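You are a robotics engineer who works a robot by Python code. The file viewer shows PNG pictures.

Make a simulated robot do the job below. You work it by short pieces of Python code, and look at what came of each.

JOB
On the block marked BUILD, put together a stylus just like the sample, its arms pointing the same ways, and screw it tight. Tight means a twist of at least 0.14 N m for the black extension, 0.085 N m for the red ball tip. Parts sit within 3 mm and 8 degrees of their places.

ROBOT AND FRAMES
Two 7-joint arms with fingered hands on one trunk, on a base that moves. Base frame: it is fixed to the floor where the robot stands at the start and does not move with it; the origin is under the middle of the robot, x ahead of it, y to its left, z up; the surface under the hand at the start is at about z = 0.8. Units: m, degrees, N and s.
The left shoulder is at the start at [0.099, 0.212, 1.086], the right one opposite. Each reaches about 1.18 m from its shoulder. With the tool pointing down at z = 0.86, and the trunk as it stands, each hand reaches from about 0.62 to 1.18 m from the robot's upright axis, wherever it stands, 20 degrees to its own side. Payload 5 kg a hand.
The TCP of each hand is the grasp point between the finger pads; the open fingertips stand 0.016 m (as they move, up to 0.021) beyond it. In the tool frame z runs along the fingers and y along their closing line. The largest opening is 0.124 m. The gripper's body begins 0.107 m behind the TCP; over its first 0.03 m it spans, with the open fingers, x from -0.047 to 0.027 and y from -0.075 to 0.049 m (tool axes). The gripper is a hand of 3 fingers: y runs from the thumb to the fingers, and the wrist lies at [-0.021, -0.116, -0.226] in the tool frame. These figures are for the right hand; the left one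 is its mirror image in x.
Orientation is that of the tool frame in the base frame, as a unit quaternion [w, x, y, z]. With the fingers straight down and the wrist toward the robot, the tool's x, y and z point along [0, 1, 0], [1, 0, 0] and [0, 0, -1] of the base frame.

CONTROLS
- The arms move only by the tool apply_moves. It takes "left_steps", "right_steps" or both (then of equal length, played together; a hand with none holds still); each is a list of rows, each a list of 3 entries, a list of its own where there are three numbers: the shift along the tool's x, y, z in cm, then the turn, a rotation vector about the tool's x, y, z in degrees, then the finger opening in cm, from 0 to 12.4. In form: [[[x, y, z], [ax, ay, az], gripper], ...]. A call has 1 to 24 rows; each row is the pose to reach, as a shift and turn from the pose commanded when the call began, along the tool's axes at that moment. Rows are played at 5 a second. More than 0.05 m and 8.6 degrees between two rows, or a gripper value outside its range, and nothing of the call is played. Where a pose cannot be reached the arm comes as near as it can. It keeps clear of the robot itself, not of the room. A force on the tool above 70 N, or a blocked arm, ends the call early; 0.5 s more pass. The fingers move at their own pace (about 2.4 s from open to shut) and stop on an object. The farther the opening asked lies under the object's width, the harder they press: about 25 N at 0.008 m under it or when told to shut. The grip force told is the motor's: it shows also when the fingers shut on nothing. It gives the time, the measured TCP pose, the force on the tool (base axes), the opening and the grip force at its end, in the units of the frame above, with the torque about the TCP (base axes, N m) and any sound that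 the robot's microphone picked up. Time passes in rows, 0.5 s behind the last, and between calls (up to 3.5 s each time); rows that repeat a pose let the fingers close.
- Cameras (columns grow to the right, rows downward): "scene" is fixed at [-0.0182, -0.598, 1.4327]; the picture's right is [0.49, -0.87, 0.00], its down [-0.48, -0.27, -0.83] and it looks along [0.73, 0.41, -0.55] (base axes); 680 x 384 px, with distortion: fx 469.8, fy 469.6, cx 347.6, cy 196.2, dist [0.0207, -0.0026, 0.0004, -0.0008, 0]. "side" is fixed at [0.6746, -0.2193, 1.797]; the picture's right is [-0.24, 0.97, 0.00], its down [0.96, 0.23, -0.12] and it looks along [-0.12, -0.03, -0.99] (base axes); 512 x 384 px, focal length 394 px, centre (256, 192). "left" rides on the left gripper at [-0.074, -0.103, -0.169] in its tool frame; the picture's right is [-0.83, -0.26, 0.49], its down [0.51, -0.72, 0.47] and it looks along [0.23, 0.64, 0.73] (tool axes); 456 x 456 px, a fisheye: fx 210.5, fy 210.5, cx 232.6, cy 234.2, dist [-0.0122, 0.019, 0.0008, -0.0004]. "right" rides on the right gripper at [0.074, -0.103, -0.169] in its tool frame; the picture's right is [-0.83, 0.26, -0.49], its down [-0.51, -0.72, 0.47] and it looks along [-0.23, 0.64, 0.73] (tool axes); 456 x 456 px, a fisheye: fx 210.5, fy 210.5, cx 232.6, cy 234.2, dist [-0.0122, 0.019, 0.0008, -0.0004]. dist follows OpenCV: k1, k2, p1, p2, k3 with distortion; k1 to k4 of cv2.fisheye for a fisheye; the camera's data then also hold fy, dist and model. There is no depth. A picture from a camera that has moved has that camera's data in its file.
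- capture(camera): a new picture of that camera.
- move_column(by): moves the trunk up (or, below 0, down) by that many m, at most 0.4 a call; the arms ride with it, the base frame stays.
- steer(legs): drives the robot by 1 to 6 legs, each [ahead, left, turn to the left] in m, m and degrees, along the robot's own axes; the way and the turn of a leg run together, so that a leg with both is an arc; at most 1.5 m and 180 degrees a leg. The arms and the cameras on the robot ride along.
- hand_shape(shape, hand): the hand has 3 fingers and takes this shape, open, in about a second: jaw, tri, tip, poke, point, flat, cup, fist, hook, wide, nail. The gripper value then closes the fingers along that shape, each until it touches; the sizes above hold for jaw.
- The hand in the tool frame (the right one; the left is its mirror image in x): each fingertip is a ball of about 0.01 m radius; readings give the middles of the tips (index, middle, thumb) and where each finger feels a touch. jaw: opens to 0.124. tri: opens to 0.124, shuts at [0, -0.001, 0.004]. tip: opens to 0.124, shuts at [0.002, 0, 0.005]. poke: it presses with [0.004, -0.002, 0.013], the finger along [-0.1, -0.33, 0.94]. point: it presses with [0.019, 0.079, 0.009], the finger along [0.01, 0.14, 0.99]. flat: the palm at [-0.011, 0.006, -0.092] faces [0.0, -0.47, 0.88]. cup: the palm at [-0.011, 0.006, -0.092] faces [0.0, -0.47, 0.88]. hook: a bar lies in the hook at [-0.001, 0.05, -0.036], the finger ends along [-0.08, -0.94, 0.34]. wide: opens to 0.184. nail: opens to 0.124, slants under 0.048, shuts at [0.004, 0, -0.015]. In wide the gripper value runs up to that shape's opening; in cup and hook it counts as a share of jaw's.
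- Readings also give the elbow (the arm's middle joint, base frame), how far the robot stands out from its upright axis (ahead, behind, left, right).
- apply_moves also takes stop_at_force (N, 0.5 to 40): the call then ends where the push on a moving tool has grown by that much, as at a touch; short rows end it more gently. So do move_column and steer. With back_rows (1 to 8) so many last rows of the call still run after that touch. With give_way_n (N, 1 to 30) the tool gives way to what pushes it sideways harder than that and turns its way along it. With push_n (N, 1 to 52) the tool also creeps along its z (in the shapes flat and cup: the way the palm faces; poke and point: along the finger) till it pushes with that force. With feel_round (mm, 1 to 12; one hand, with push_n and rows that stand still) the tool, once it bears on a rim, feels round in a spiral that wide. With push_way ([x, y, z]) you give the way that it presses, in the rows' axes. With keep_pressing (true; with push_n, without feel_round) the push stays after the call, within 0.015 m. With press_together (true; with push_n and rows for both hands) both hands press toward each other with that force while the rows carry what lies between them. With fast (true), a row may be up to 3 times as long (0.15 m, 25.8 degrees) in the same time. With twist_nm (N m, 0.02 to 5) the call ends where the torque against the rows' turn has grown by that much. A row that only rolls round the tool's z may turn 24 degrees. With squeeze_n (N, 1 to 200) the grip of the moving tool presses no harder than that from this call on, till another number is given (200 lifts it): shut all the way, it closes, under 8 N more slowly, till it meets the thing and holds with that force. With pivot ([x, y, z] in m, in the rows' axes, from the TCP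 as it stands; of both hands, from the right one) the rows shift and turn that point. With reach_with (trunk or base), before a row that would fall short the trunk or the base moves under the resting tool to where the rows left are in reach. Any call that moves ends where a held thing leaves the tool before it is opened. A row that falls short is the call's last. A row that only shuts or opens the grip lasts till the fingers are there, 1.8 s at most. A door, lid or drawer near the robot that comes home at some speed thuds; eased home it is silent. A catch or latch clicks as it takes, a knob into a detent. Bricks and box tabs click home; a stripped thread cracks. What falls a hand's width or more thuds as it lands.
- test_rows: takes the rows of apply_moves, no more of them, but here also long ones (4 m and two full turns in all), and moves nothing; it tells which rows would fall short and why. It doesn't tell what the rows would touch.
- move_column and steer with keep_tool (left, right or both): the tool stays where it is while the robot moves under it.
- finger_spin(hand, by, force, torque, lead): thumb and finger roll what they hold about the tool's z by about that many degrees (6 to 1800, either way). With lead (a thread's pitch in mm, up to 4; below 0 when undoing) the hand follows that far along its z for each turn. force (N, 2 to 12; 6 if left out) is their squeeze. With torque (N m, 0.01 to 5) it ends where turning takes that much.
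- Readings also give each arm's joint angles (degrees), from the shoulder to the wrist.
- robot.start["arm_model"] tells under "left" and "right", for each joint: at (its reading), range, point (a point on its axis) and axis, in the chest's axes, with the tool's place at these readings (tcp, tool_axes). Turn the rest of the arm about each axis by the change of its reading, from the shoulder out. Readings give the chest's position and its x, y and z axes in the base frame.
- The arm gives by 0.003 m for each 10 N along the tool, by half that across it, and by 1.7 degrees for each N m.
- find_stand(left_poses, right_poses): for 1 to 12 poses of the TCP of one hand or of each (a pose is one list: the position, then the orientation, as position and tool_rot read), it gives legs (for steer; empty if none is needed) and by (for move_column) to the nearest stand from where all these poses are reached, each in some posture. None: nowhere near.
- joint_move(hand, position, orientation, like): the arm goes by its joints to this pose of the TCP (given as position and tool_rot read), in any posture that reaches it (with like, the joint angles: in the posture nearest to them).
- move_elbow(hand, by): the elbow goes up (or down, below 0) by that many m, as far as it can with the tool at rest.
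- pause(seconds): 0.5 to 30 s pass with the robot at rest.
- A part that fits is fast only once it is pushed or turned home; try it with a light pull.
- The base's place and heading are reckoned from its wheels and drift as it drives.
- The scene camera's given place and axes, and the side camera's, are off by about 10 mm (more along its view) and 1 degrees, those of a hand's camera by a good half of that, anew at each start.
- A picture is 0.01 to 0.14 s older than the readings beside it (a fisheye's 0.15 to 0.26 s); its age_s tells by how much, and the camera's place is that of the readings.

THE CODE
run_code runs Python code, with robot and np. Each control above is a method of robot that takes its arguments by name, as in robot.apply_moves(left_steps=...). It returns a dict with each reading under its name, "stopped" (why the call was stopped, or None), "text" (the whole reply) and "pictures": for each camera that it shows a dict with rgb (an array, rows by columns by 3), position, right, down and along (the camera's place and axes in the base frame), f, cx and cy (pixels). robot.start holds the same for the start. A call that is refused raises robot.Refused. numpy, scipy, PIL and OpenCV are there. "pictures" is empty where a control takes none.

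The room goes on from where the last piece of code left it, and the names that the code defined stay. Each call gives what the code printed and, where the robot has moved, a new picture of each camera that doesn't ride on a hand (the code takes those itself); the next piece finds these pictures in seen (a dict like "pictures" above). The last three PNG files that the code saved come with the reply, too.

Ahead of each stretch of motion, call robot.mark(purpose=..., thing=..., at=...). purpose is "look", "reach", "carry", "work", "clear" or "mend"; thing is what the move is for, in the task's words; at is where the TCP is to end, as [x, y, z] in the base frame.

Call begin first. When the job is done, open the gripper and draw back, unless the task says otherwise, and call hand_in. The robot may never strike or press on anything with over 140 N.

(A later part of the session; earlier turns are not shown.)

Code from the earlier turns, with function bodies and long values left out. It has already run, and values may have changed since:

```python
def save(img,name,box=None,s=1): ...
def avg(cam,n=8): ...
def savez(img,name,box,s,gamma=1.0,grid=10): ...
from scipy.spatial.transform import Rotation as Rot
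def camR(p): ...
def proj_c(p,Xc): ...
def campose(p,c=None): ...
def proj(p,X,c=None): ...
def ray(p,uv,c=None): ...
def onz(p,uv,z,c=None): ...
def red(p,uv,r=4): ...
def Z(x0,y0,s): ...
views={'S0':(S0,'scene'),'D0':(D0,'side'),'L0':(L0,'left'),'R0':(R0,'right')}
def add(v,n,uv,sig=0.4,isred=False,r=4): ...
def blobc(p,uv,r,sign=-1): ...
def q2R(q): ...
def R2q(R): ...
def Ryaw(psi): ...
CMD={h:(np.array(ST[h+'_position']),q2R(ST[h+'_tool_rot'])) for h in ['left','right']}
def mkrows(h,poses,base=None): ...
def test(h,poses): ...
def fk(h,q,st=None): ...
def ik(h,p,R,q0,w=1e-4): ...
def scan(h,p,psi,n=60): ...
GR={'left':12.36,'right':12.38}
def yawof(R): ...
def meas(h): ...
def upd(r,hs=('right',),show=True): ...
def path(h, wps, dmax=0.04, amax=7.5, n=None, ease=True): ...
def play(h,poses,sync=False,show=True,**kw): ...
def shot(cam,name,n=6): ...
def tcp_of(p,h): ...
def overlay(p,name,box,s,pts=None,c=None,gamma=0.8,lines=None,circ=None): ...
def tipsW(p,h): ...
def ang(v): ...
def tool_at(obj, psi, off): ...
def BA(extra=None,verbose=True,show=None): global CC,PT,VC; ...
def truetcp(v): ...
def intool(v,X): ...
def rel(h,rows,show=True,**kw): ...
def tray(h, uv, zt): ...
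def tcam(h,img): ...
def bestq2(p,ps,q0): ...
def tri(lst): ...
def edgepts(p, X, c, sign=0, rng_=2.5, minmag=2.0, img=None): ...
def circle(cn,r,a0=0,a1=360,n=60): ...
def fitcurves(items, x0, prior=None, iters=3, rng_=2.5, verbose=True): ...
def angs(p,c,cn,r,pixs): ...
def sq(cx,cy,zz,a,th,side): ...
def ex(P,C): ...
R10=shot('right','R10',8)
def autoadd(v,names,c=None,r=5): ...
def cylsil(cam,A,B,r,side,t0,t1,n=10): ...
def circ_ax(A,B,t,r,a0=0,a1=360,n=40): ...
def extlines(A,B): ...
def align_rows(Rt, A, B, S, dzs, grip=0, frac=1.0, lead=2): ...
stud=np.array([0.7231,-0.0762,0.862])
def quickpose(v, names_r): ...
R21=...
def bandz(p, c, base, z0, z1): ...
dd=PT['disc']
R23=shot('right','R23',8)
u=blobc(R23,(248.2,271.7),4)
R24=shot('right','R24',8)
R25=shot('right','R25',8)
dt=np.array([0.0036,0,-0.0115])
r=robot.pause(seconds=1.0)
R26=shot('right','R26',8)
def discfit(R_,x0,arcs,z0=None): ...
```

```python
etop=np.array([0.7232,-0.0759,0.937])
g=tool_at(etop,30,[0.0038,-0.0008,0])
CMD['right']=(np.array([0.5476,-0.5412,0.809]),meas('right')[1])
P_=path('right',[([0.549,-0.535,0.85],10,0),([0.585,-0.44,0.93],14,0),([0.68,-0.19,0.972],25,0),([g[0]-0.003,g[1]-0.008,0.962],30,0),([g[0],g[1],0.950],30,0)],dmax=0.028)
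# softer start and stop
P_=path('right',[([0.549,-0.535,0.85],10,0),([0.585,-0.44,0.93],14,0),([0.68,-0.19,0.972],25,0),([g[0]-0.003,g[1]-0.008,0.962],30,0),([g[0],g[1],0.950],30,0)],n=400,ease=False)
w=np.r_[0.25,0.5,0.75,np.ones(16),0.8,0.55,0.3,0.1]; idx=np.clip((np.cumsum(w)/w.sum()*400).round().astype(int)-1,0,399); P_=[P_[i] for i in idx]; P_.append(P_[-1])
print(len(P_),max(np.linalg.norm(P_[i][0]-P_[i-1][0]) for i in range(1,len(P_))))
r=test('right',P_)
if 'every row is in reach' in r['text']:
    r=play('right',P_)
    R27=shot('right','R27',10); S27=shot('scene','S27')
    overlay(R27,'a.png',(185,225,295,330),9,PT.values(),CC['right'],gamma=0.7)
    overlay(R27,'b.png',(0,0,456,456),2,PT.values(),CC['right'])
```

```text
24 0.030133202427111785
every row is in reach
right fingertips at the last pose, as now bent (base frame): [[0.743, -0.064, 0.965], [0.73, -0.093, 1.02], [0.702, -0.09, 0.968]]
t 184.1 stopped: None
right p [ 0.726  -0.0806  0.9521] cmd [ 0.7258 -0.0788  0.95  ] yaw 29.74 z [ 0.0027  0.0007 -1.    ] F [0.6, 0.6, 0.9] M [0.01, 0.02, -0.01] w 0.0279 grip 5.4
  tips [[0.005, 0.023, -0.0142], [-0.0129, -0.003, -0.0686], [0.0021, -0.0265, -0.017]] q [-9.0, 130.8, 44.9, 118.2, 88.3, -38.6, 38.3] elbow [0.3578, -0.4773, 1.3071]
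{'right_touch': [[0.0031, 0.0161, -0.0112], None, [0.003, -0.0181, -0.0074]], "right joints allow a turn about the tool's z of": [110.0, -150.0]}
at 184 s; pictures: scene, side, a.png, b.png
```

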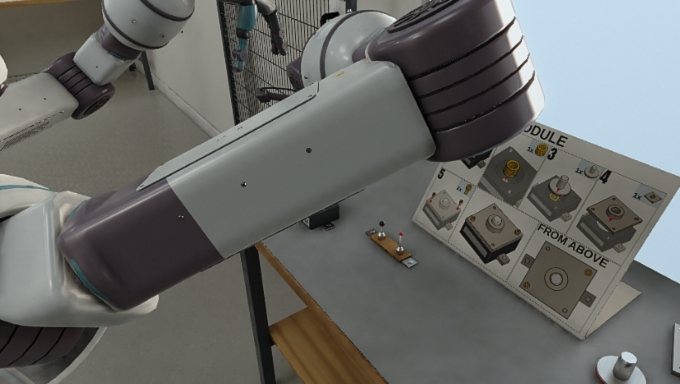

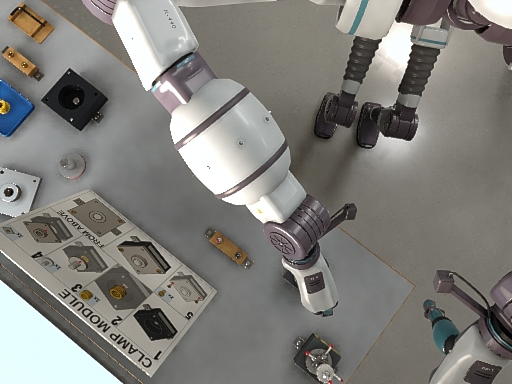

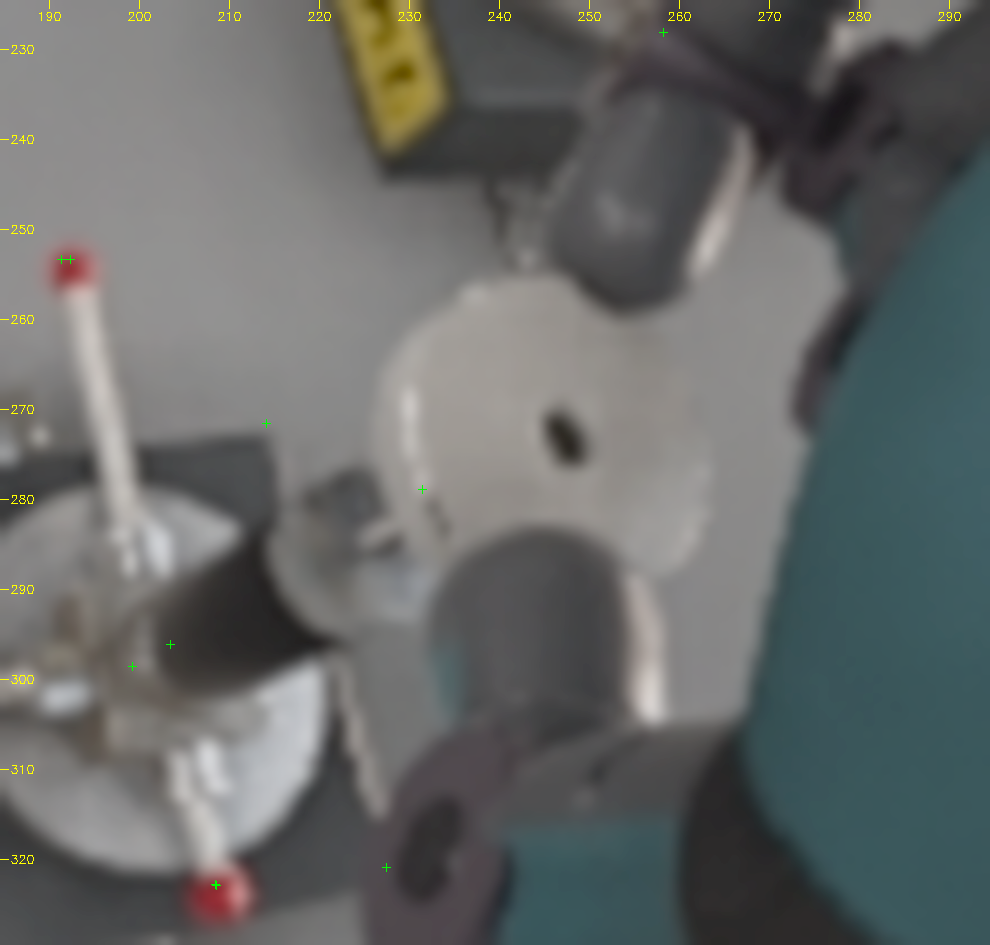

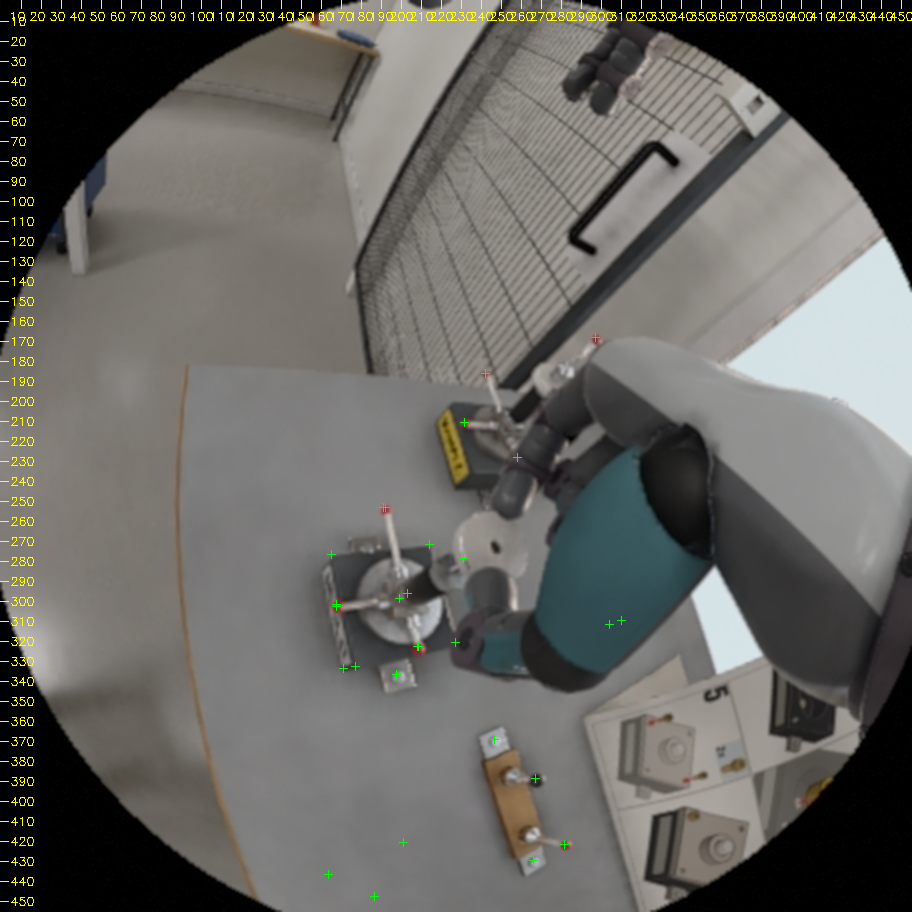

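```python
autoadd('R27',['sa_top','sa_m','sa_l','tipball'],r=4); autoadd('R27',['b2_s','b2_m','b2_l'],r=6); add('R27','b_back',Z(185,225,9)(270,434),0.6)
BA(ex,show=('b2','e_'))
t,Rt=truetcp('R27'); print(t,yawof(Rt),Rt[:,2])
print(blobc(R27,(247.5,273),4))
T26=tcam('right',R26['rgb']); T23=tcam('right',R23['rgb'])
def dcirc(x,a,b,dz=0,r=0.018):
    P=circle([0,0,dz],r,a,b,int(abs(b-a)/5)+2); return Rot.from_rotvec([x[3],x[4],0]).apply(P)+x[:3]
print(angs(T26,CC['right'],np.array([0.0036,0,-0.0095]),0,[(246,254.5),(234,258),(229.5,270),(234,283),(259,260),(263,275),(259,288)]))
for T,x0 in [(T23,[0.0034,0.0005,-0.011,0,0]),(T26,[0.0038,-0.0008,-0.0092,0,0])]:
    items=[(T,CC['right'],lambda x,a=a,b=b:dcirc(x,a,b),0) for a,b in [(42,66),(118,215)]]+[(T,CC['right'],lambda x:dcirc(x,-50,25,0.007),0)]+[(T,CC['right'],lambda x:dcirc(x,-45,5),0)]
    xd=fitcurves(items,x0,prior=lambda x:[(x[2]-x0[2])/0.0008,x[3]/0.1,x[4]/0.1],rng_=1.6); print(np.degrees(xd[3:]))
overlay(T26,'a.png',(215,240,280,300),14,[xd[:3]],CC['right'],gamma=0.7,lines=[dcirc(xd,0,360),dcirc(xd,-80,40,0.007),dcirc(xd,0,360,0,0.003)])
A,B=intool('R27',stud+[0,0,0.059]),intool('R27',stud+[0,0,0.001]); print(A,B)
overlay(tcam('right',R27['rgb']),'b.png',(192,262,247,312),16,[],CC['right'],gamma=0.7,lines=extlines(A,B))
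```

```text
scene [-1.3182 -4.9844  5.797 ] [ 0.5416 -0.8237 -0.2129] sd [3.4 2.7 2.3]
side [ 5.5237  5.3055 -9.9858] [0.6876 0.1663 0.2258] sd [4.8 4.9 2.2]
left [ 6.8209 -1.1015 -0.2911] [ 0.0864  0.2306 -0.1553] sd [2.  2.1 1.9]
right [-5.3638  0.5296  8.5058] [-0.1545 -0.3734 -0.2196] sd [0.6 0.6 0.8]
  L0 [ 0.33 -0.07 -0.02] [ 0.02  0.04 -0.03]
  R0 [ 0.33  0.3  -0.56] [-0.06 -0.01 -0.1 ]
  R1 [-0.18  0.   -0.49] [-0.43  0.07 -0.13]
  R2 [1.53 0.08 0.89] [ 0.07  0.08 -0.1 ]
  R3 [-1.    0.21  0.54] [-0.1  -0.17  0.01]
  R5 [ 0.49 -1.21 -1.  ] [0.15 0.01 0.06]
  R6 [-0.55  0.87  0.32] [-0.08 -0.1  -0.05]
  R7 [-0.21  0.07  0.09] [ 0.03 -0.02  0.02]
  R9 [-1.21 -0.38  0.03] [0.06 0.05 0.06]
  R10 [-0.28 -0.4  -0.2 ] [ 0.03 -0.03  0.03]
  R12 [ 0.93 -0.12 -0.11] [0.12 0.22 0.03]
  R13 [-0.13 -0.61  0.61] [ 0.06 -0.05  0.01]
  R18 [-1.18  0.66  0.51] [-0.11 -0.05 -0.03]
  R17 [ 0.5   0.05 -0.26] [-0.02 -0.06  0.06]
  R21 [-0.16  0.33 -0.18] [ 0.08 -0.08 -0.  ]
  R27 [-0.26 -0.42  0.34] [ 0.15 -0.1   0.07]
b2_l [ 0.7489 -0.0191  0.8579] [1.1 0.7 1.5]
b2_m [ 0.6796 -0.0564  0.8572] [0.6 0.6 1.1]
b2_s [ 0.7078 -0.1084  0.8568] [0.6 0.6 1.1]
e_top [ 0.7234 -0.0757  0.936 ] [0.8 0.6 1.1]
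resid D0 tipball [ 0.8215 -0.0272]
resid R0 tipball [ 1.0684 -0.501 ]
resid R3 st_s [ 0.2346 -0.6515]
[ 0.7261 -0.0807  0.9518] 29.76151009002725 [ 0.0051  0.0016 -1.    ]
[247.4032 273.3373]
[69, 22, -21, -59, 113, 159, -152]
n [6, 21, 14, 12] rms 0.2877690585010249 x [ 0.0027  0.0011 -0.0098 -0.0087 -0.0197] sd [0.0003 0.0005 0.0007 0.0186 0.0143]
[-0.5011 -1.1287]
n [6, 21, 14, 12] rms 0.2076888668475543 x [ 0.004  -0.0003 -0.0092 -0.0364 -0.0367] sd [0.0002 0.0004 0.0005 0.0191 0.0133]
[-2.0831 -2.1026]
[ 0.0055 -0.0005  0.0308] [ 0.0055 -0.0008  0.0888]
at 184 s; pictures: a.png, b.png
```

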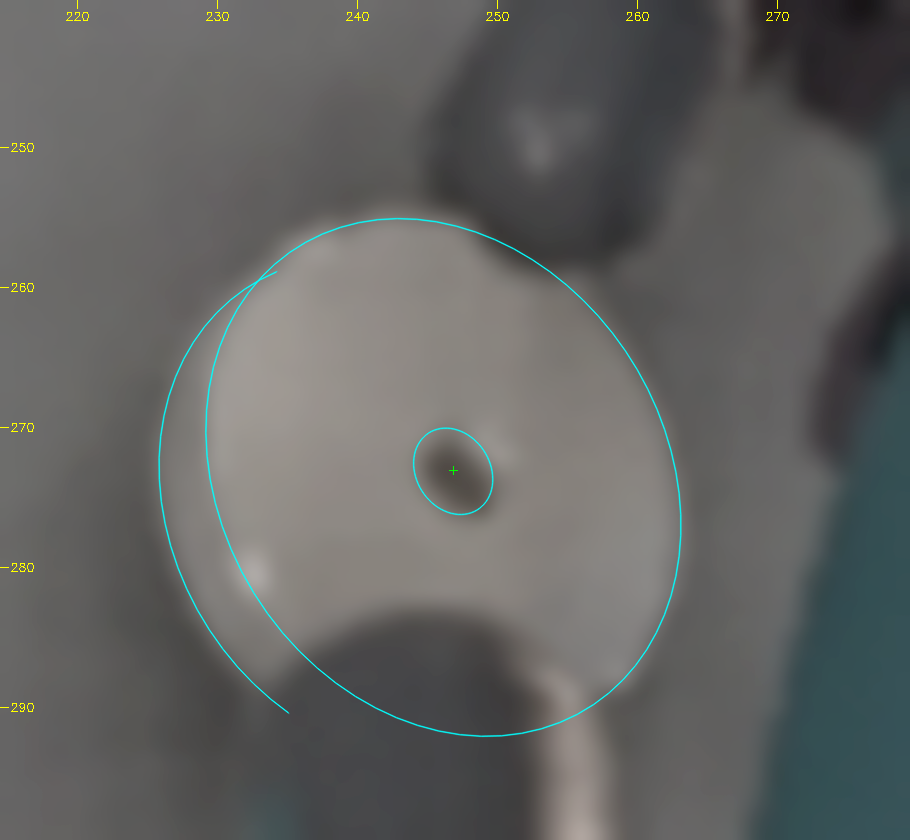

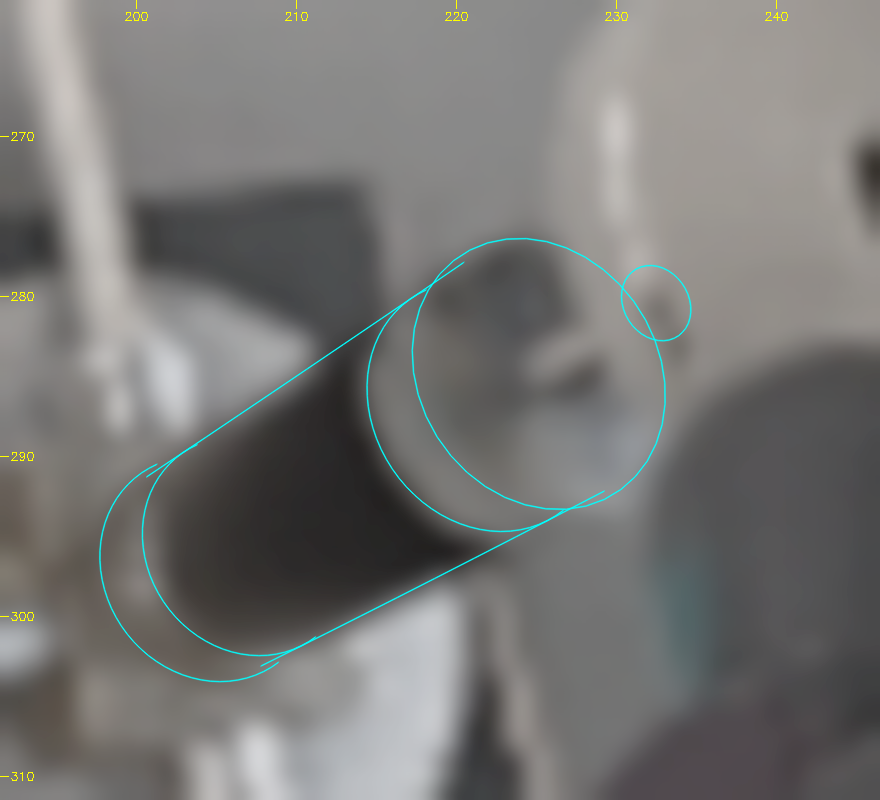

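```python
CMD['right']=(t,Rt)
Ad,Bd=np.array([0.0039,-0.0004,-0.0092]),np.array([0.00375,-0.0002,-0.0022])
S_=intool('R27',[0.7232,-0.0759,0.93])
rows=align_rows(Rt,Ad,Bd,S_,[0.004,0.009,0.013,0.015,0.0165,0.018,0.0195,0.021,0.023,0.0255,0.028,0.030,0.0315,0.033,0.0345,0.036,0.0375],frac=0.6)
r=rel('right',rows,stop_at_force=1.5)
R28=shot('right','R28',10); print(tcp_of(R28,'right')[0])
overlay(R28,'a.png',(185,225,295,330),9,PT.values(),CC['right'],gamma=0.7)
```

```text
rot [1.1616 0.7745 0.0028] shift mm [1.93   0.02   0.0523]
t 186.0 stopped: stopped in row 7 (right hand): the force on the tool changed by as much as was asked; the commanded pose now lies on the row's line, as far along as the tool got
right p [ 0.7248 -0.0786  0.936 ] cmd [ 0.7248 -0.0786  0.936 ] yaw 29.75 z [-0.0223  0.0014 -0.9998] F [-0.7, 0.4, -0.2] M [-0.03, 0.0, 0.03] w 0.0279 grip 5.4
  tips [[0.005, 0.023, -0.0142], [-0.0129, -0.003, -0.0686], [0.0021, -0.0265, -0.017]] q [-10.6, 131.0, 45.1, 117.9, 88.4, -38.7, 38.4] elbow [0.3691, -0.476, 1.3016]
{'right_touch': [[0.0031, 0.016, -0.0095], None, [0.0022, -0.0178, -0.0073]], "right joints allow a turn about the tool's z of": [110.0, -150.0], 'stopped in row 7 (right hand)': "the force on the tool changed by as much as was asked; the commanded pose now lies on the row's line, as far along as the tool got"}
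[ 0.7238 -0.0785  0.9349]
at 186 s; pictures: scene, side, a.png
```

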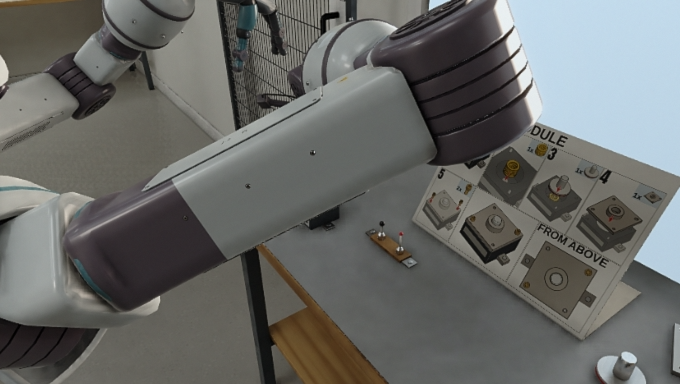

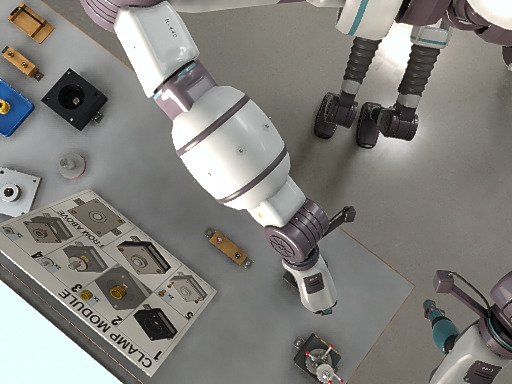

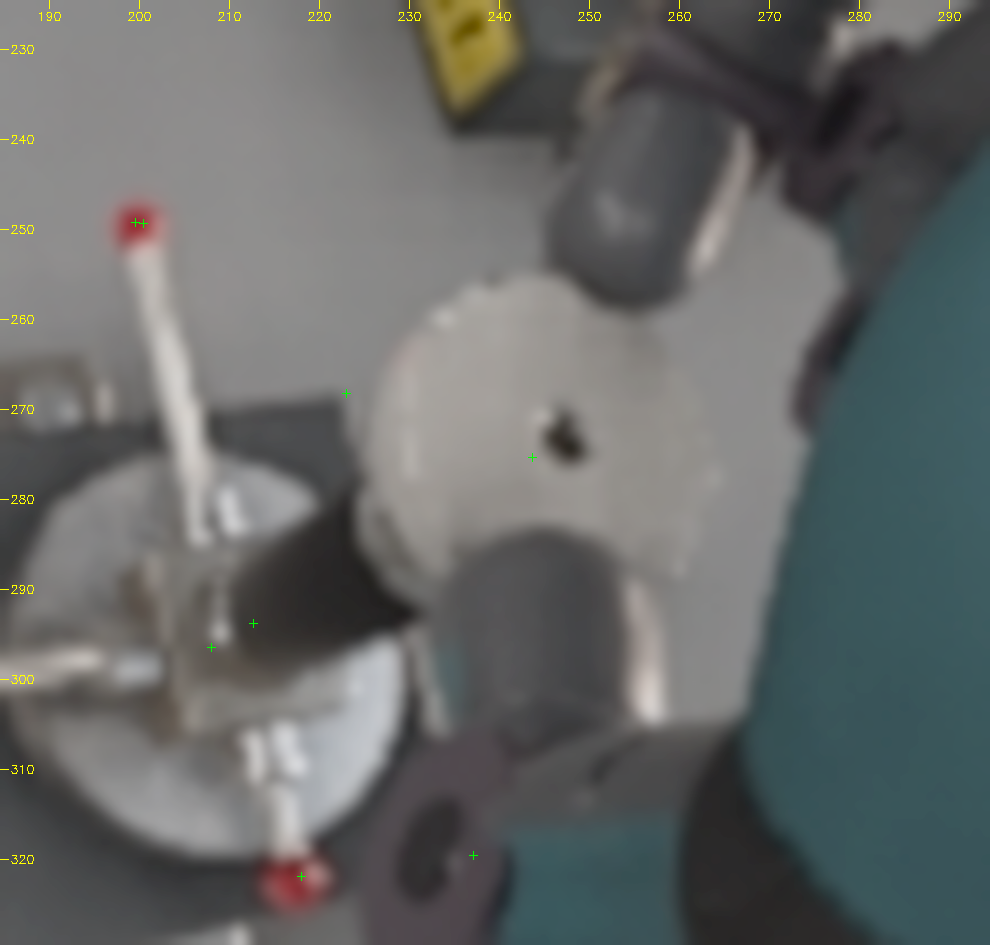

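```python
autoadd('R28',['sa_top','sa_m','sa_l','tipball'],r=4); autoadd('R28',['b2_s','b2_m','b2_l'],r=6); add('R28','b_back',Z(185,225,9)(341,398),0.6)
add('R28','blk',blobc(R28,proj(R28,PT['blk'],CC['right'])[0],5),0.6)
BA(ex,verbose=False)
t,Rt=truetcp('R28'); print(t,yawof(Rt),Rt[:,2], blobc(R28,(247.5,273),4))
def axitems(v,sides):
    p=views[v][0]; c=VC.get(v,CC[views[v][1]]); cam=campose(p,c)[1]
    return [(p,c,lambda x,s=s,a=a,b=b:cylsil(cam,[x[0],x[1],0.862],[x[0]+x[2],x[1]+x[3],0.92],x[4],s,a,b,10),0) for s,a,b in sides]
for vs in [['R17','R18'],['R27','R18'],['R28','R18'],['R17','R18','R27','R28']]:
    items=[]
    for v in vs: items+=axitems(v,[(1,0.35,0.75),(-1,0.35,0.75)])
    xa=fitcurves(items,[0.7231,-0.076,0,0,0.009],prior=lambda x:[x[2]/0.0003,x[3]/0.0003],rng_=2)
for P0 in ([0.7232,-0.0759,0.9375],[xa[0]+xa[2],xa[1]+xa[3],0.9375]): print(intool('R28',P0))
A,B=intool('R28',[xa[0],xa[1],0.921]),intool('R28',[xa[0],xa[1],0.863])
overlay(tcam('right',R28['rgb']),'a.png',(200,250,270,305),14,[],CC['right'],gamma=0.9,lines=extlines(A,B)+[dcirc(xd,0,360),dcirc(xd,0,360,0,0.003),dcirc(xd,0,360,0.007,0.003)])
```

```text
resid D0 tipball [ 0.8146 -0.0166]
resid R0 tipball [ 1.0791 -0.5204]
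resid R3 st_s [ 0.2366 -0.6489]
[ 0.7244 -0.0785  0.9351] 29.757694064580676 [-0.0188  0.0025 -0.9998] [247.3603 273.5393]
n [10, 10, 10, 10] rms 0.35914674052644435 x [ 0.7228 -0.0763 -0.     -0.0001  0.0092] sd [0.0002 0.0002 0.0003 0.0003 0.0001]
n [9, 9, 10, 10] rms 0.36517340829817274 x [ 0.7227 -0.0766 -0.     -0.      0.0091] sd [0.0002 0.0002 0.0003 0.0003 0.0001]
n [9, 9, 10, 10] rms 0.3626707869075078 x [ 0.7227 -0.0765 -0.0001 -0.0002  0.0091] sd [0.0002 0.0002 0.0003 0.0004 0.0001]
n [10, 10, 10, 10, 9, 8, 9, 8] rms 0.32398437159693244 x [ 0.7228 -0.0764 -0.     -0.      0.0092] sd [0.0002 0.0001 0.0003 0.0003 0.    ]
[ 0.0029  0.0002 -0.0024]
[ 0.0026 -0.0005 -0.0024]
at 186 s; pictures: a.png
```

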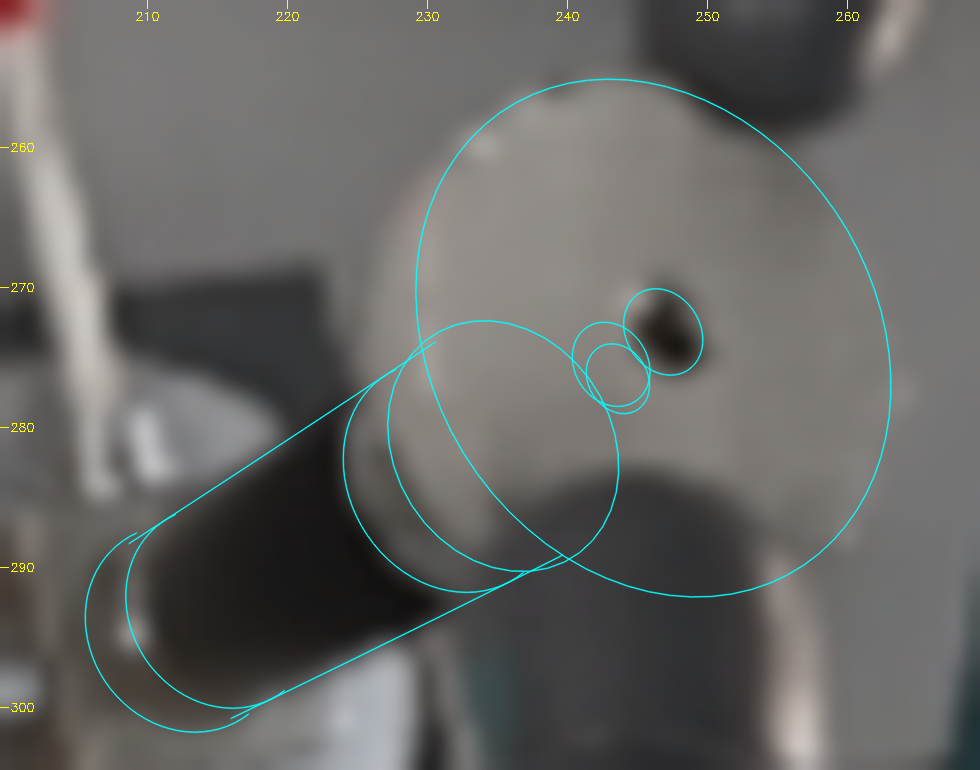

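```python
CMD['right']=(t,Rt)
dn=Rt.T@np.array([0,0,-1.]); sh=np.array([-0.0011,-0.0003,0])
rows=[[list(map(float,(sh*f+dn*dz)*100)),[0,0,0],0] for f,dz in [(0.7,-0.0003),(1,0),(1,0.001),(1,0.002),(1,0.0035),(1,0.0055),(1,0.008),(1,0.0105),(1,0.013),(1,0.0145),(1,0.016),(1,0.0175),(1,0.019),(1,0.0205)]]
r=rel('right',rows,stop_at_force=2)
R29=shot('right','R29',10); print(tcp_of(R29,'right')[0])
overlay(R29,'a.png',(185,225,295,330),9,PT.values(),CC['right'],gamma=0.8)
```

```text
t 188.4 stopped: stopped in row 9 (right hand): the force on the tool changed by as much as was asked; the commanded pose now lies on the row's line, as far along as the tool got
right p [ 0.7256 -0.0801  0.9272] cmd [ 0.7256 -0.0801  0.9272] yaw 29.75 z [-0.0223  0.0014 -0.9998] F [0.4, -0.2, -0.8] M [0.03, 0.02, 0.01] w 0.0279 grip 5.1
  tips [[0.005, 0.023, -0.0142], [-0.0129, -0.003, -0.0686], [0.0021, -0.0264, -0.016]] q [-11.1, 131.1, 44.7, 118.0, 87.5, -38.0, 38.9] elbow [0.3663, -0.4748, 1.2968]
{'right_touch': [[0.0032, 0.016, -0.0105], None, [0.0014, -0.017, -0.0079]], "right joints allow a turn about the tool's z of": [110.0, -150.0], 'stopped in row 9 (right hand)': "the force on the tool changed by as much as was asked; the commanded pose now lies on the row's line, as far along as the tool got"}
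[ 0.7257 -0.08    0.9266]
at 188 s; pictures: scene, side, a.png
```

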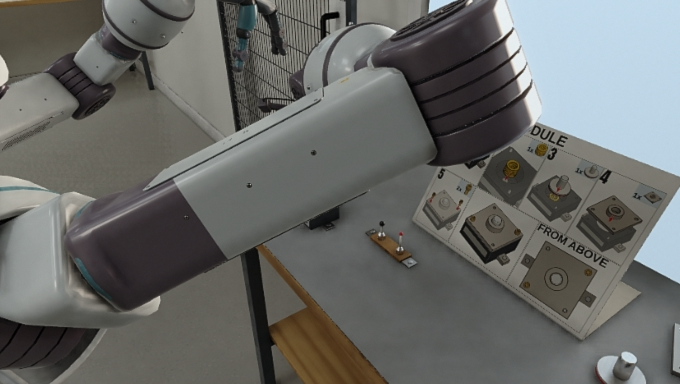

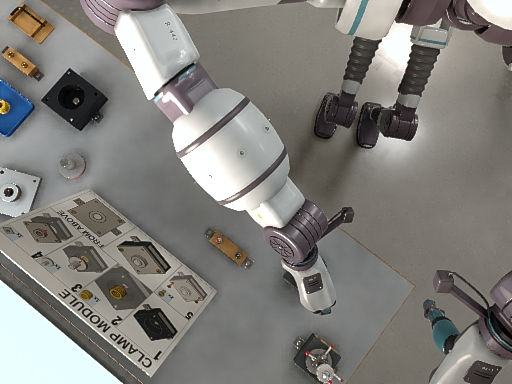

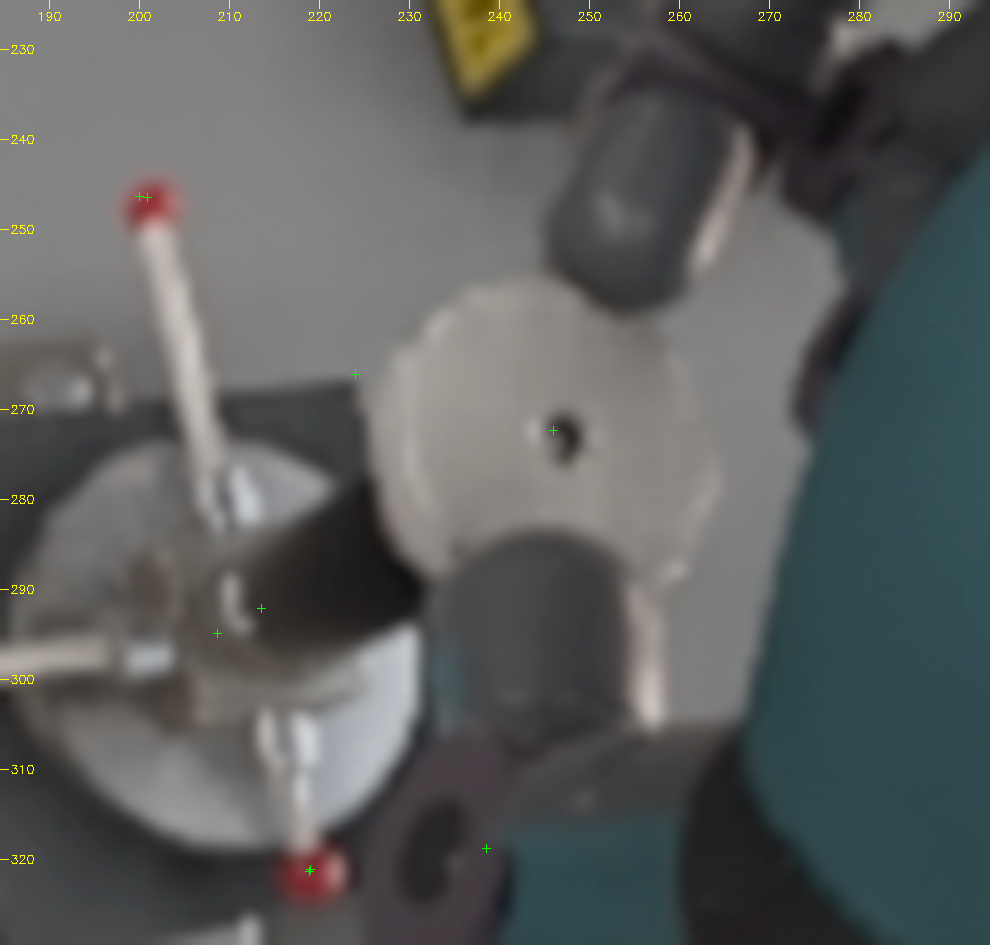

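```python
r=rel('right',[[[0,0,0],[0,0,0],0]]*10,push_n=3,push_way=[float(v) for v in dn])
R30=shot('right','R30',10); print(tcp_of(R30,'right')[0])
overlay(R30,'a.png',(185,225,295,330),9,PT.values(),CC['right'],gamma=0.8)
```

```text
t 190.5 stopped: None
right p [ 0.7251 -0.0794  0.9221] cmd [ 0.7251 -0.0794  0.9221] yaw 29.75 z [-0.0223  0.0014 -0.9998] F [-1.4, -3.0, 2.2] M [-0.04, 0.03, 0.0] w 0.0284 grip 5.1
  tips [[0.005, 0.023, -0.0142], [-0.0129, -0.003, -0.0686], [0.0036, -0.0261, -0.0173]] q [-11.6, 131.3, 44.4, 118.0, 86.6, -37.5, 39.5] elbow [0.3718, -0.4738, 1.2997]
{'left_mean force': [-0.14, 0.15, -0.05], 'right_mean force': [-0.32, -0.78, 0.95], 'right_touch': [[0.0033, 0.016, -0.01], None, [0.0021, -0.0185, -0.007]], "right joints allow a turn about the tool's z of": [110.0, -150.0]}
[ 0.7268 -0.0784  0.922 ]
at 191 s; pictures: scene, side, a.png
```

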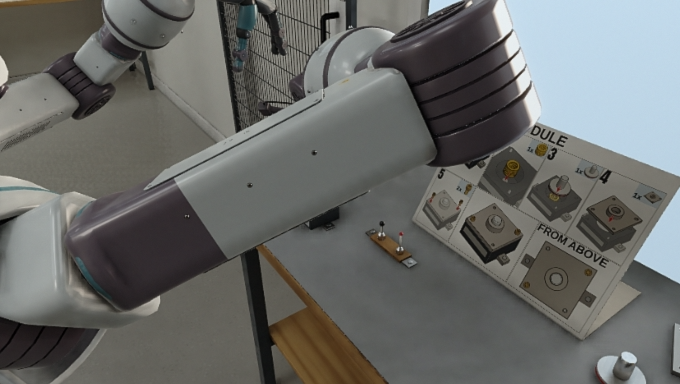

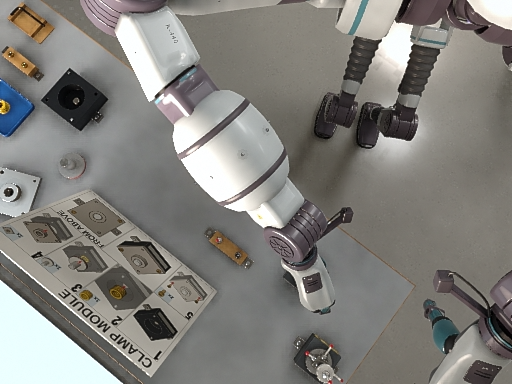

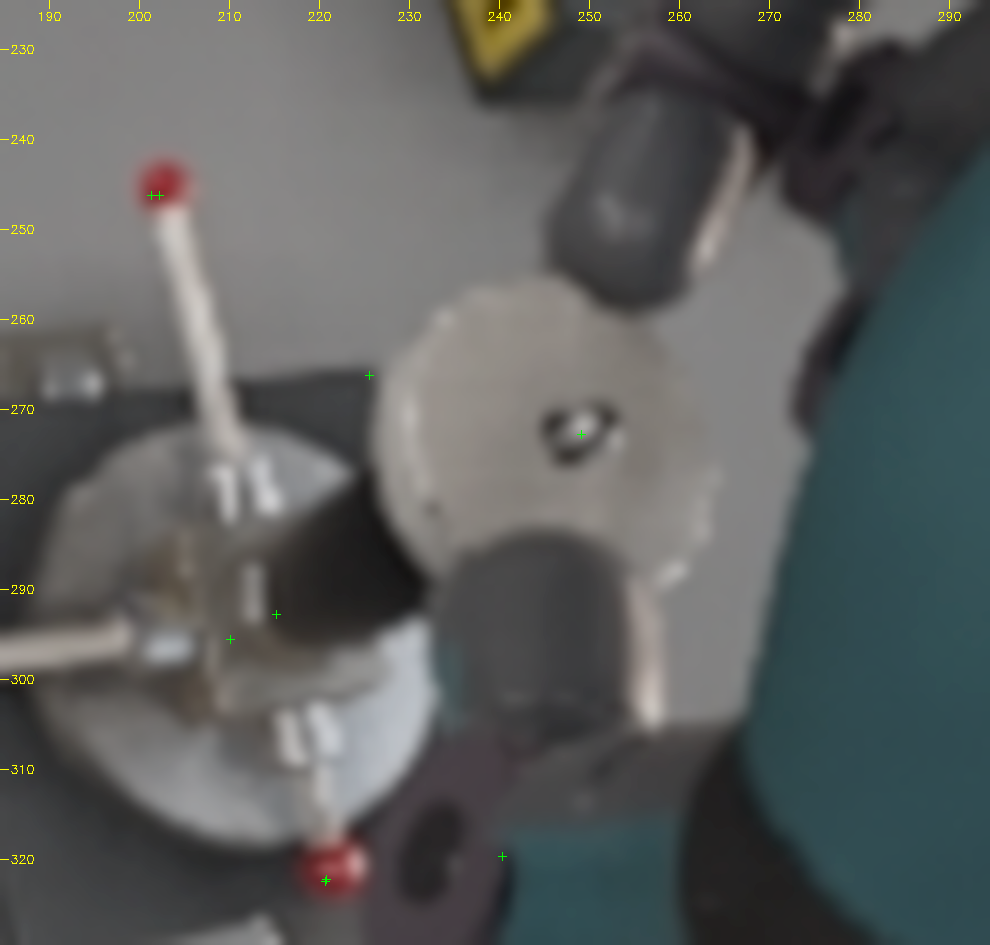

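```python
tb=PT['tipball']; sb_=PT['sa_top']
def ruler(p,c,base,zs,r=0.008):
    return [circle([base[0],base[1],z_],r) for z_ in zs]
overlay(R10,'a.png',(180,30,240,110),12,[[sb_[0],sb_[1],z_] for z_ in np.arange(0.92,0.99,0.01)],VC['R10'],gamma=0.8)
overlay(R27,'b.png',(245,395,295,445),18,[[tb[0],tb[1],z_] for z_ in np.arange(0.80,0.86,0.01)],VC['R27'],gamma=0.7)
overlay(R21,'c.png',(135,112,180,168),17,[[tb[0],tb[1],z_] for z_ in np.arange(0.80,0.86,0.01)],VC['R21'],gamma=0.7)
print(tb,sb_)
```

```text
[ 0.6912 -0.3039  0.8561] [ 0.9096 -0.006   0.984 ]
at 191 s; pictures: a.png, b.png, c.png
```

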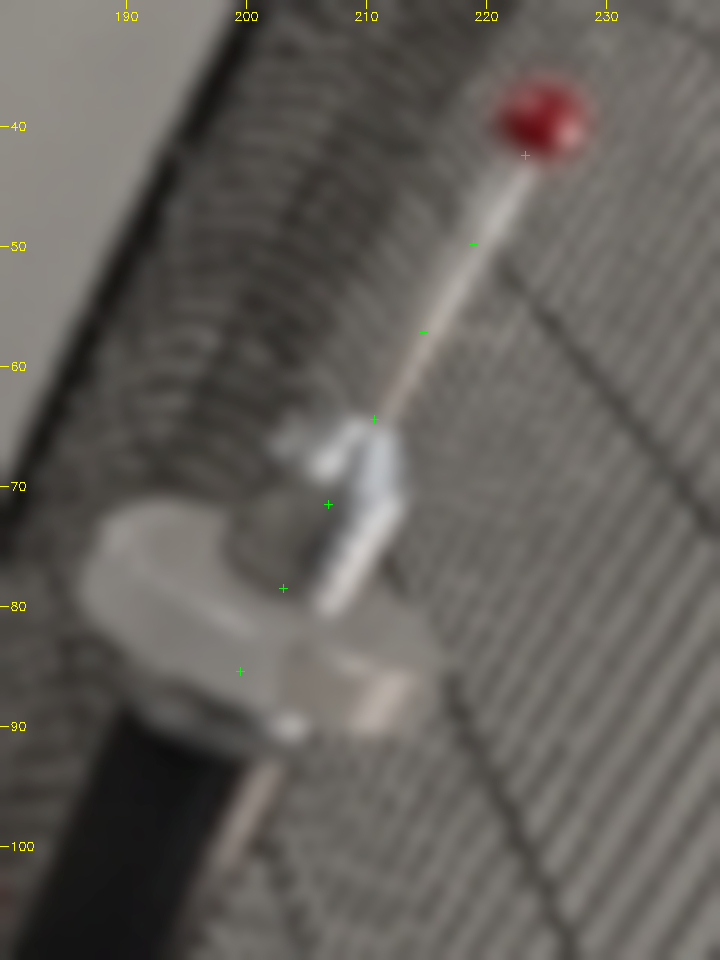

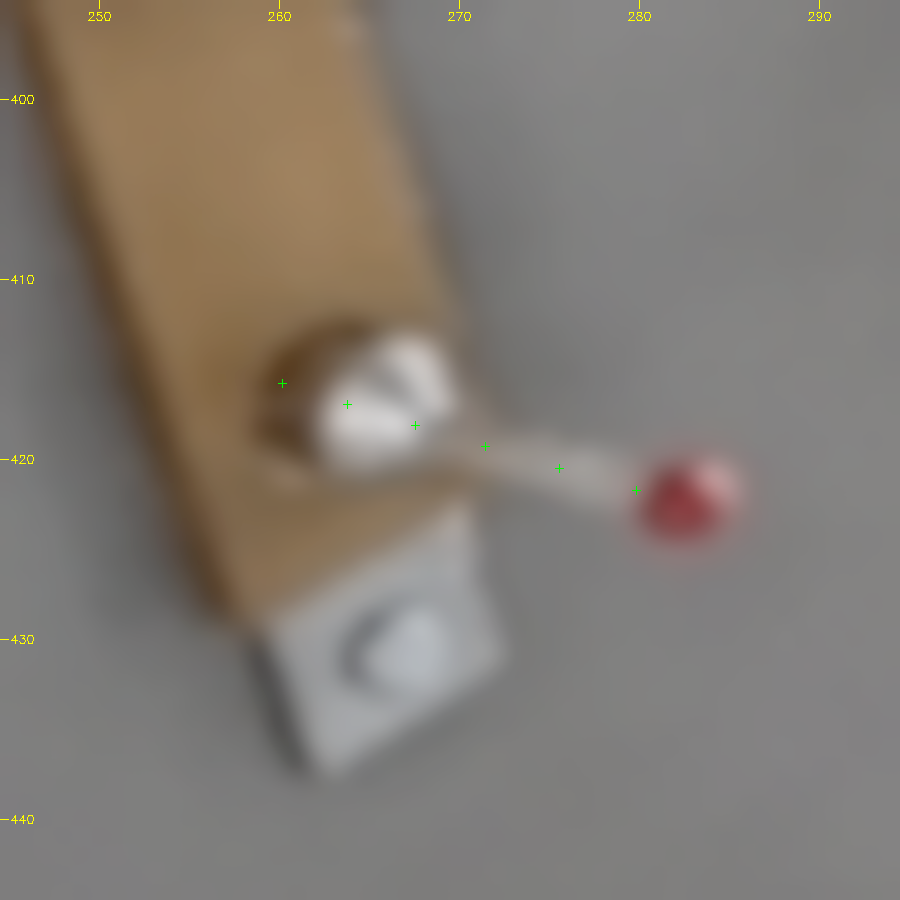

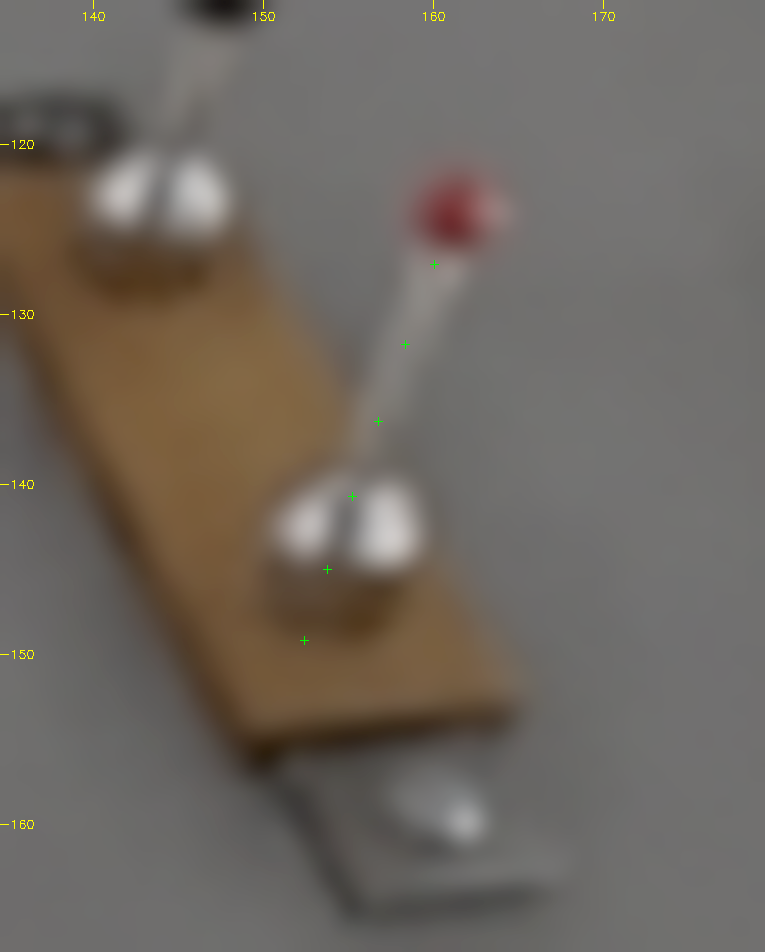

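```python
c5=[(224,137),(745,432),(662,628),(118,317)]; c6_=[(208,100),(745,490),(628,697),(68,268)]
rk=[tri([('R5',Z(5,245,8)(*c5[0])),('R6',Z(10,225,9)(*c6_[0])),('R27',Z(245,395,18)(262,622)),('R21',Z(135,112,17)(250,738))]),tri([('R5',Z(5,245,8)(*c5[3])),('R6',Z(10,225,9)(*c6_[3])),('R27',Z(245,395,18)(480,500)),('R21',Z(135,112,17)(520,703))])]
print(rk,np.linalg.norm(rk[0]-rk[1]),ang(rk[1]-rk[0]))
p0,R_=CMD['right']; p0=np.array([0.7257,-0.079,0.922]); CMD['right']=(p0,R_); y0=yawof(R_)
robot.mark(purpose='clear',thing='white disc',at=[float(p0[0]),float(p0[1]),0.96])
first=[(p0,R_,3.6),(p0,R_,4.4),(p0+[0,0,0.005],R_,4.6),(p0+[0,0,0.02],Ryaw(y0),4.7)]
CMD['right']=(first[-1][0],Ryaw(y0)); GR['right']=4.7
rest=path('right',[([p0[0]-0.002,p0[1]-0.012,0.972],y0-3,5),([0.705,-0.21,0.965],-2,8),([0.688,-0.298,0.905],-24.4,9)],dmax=0.028,amax=7)
CMD['right']=(p0,R_); P_=first+rest; print(len(P_))
r=test('right',P_+[([0.691,-0.304,0.818],Ryaw(-24.4),2.2)])
if len(P_)<=24 and 'every row is in reach' in r['text']:
    r=play('right',P_)
    robot.mark(purpose='reach',thing='red ball tip',at=[0.691,-0.305,0.82])
    r=robot.hand_shape(shape='tip',hand='right'); upd(r); GR['right']=12.4
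    R31=shot('right','R31',8); S31=shot('scene','S31'); D31=shot('side','D31')
    overlay(R31,'a.png',(0,0,456,456),2,PT.values(),CC['right'],circ=[(x,0.009) for x in tipsW(R31,'right')])
```

```text
[array([ 0.6694, -0.3145,  0.8065]), array([ 0.6964, -0.3285,  0.8058])] 0.030397920945883387 -27.511972470674205
15
every row is in reach
right fingertips at the last pose, as now bent (base frame): [[0.714, -0.309, 0.83], [0.683, -0.314, 0.885], [0.669, -0.29, 0.833]]
t 195.9 stopped: None
right p [ 0.687  -0.2987  0.9031] cmd [ 0.688 -0.298  0.905] yaw -24.24 z [ 0.  0. -1.] F [0.9, 0.2, 0.4] M [0.0, 0.0, 0.0] w 0.0879 grip 0.1
  tips [[0.0006, 0.0543, 0.0046], [-0.0128, -0.0041, -0.0564], [0.0003, -0.0562, 0.0028]] q [1.7, 115.4, 29.9, 125.6, 64.3, -64.9, 86.1] elbow [0.2578, -0.5584, 1.2552]
{"right joints allow a turn about the tool's z of": [110.0, -230.0]}
t 196.8 stopped: None
right p [ 0.6867 -0.2988  0.9032] cmd [ 0.688 -0.298  0.905] yaw -24.24 z [ 0.0011 -0.0017 -1.    ] F [-0.2, -0.4, -0.4] M [0.03, -0.01, -0.02] w 0.1222 grip 0.0
  tips [[0.0013, 0.0703, 0.0051], [-0.0128, -0.0041, -0.0564], [0.0002, -0.0719, 0.0017]] q [1.7, 115.4, 29.9, 125.6, 64.3, -64.9, 86.0] elbow [0.2578, -0.5584, 1.2552]
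at 197 s; pictures: scene, side, a.png
```

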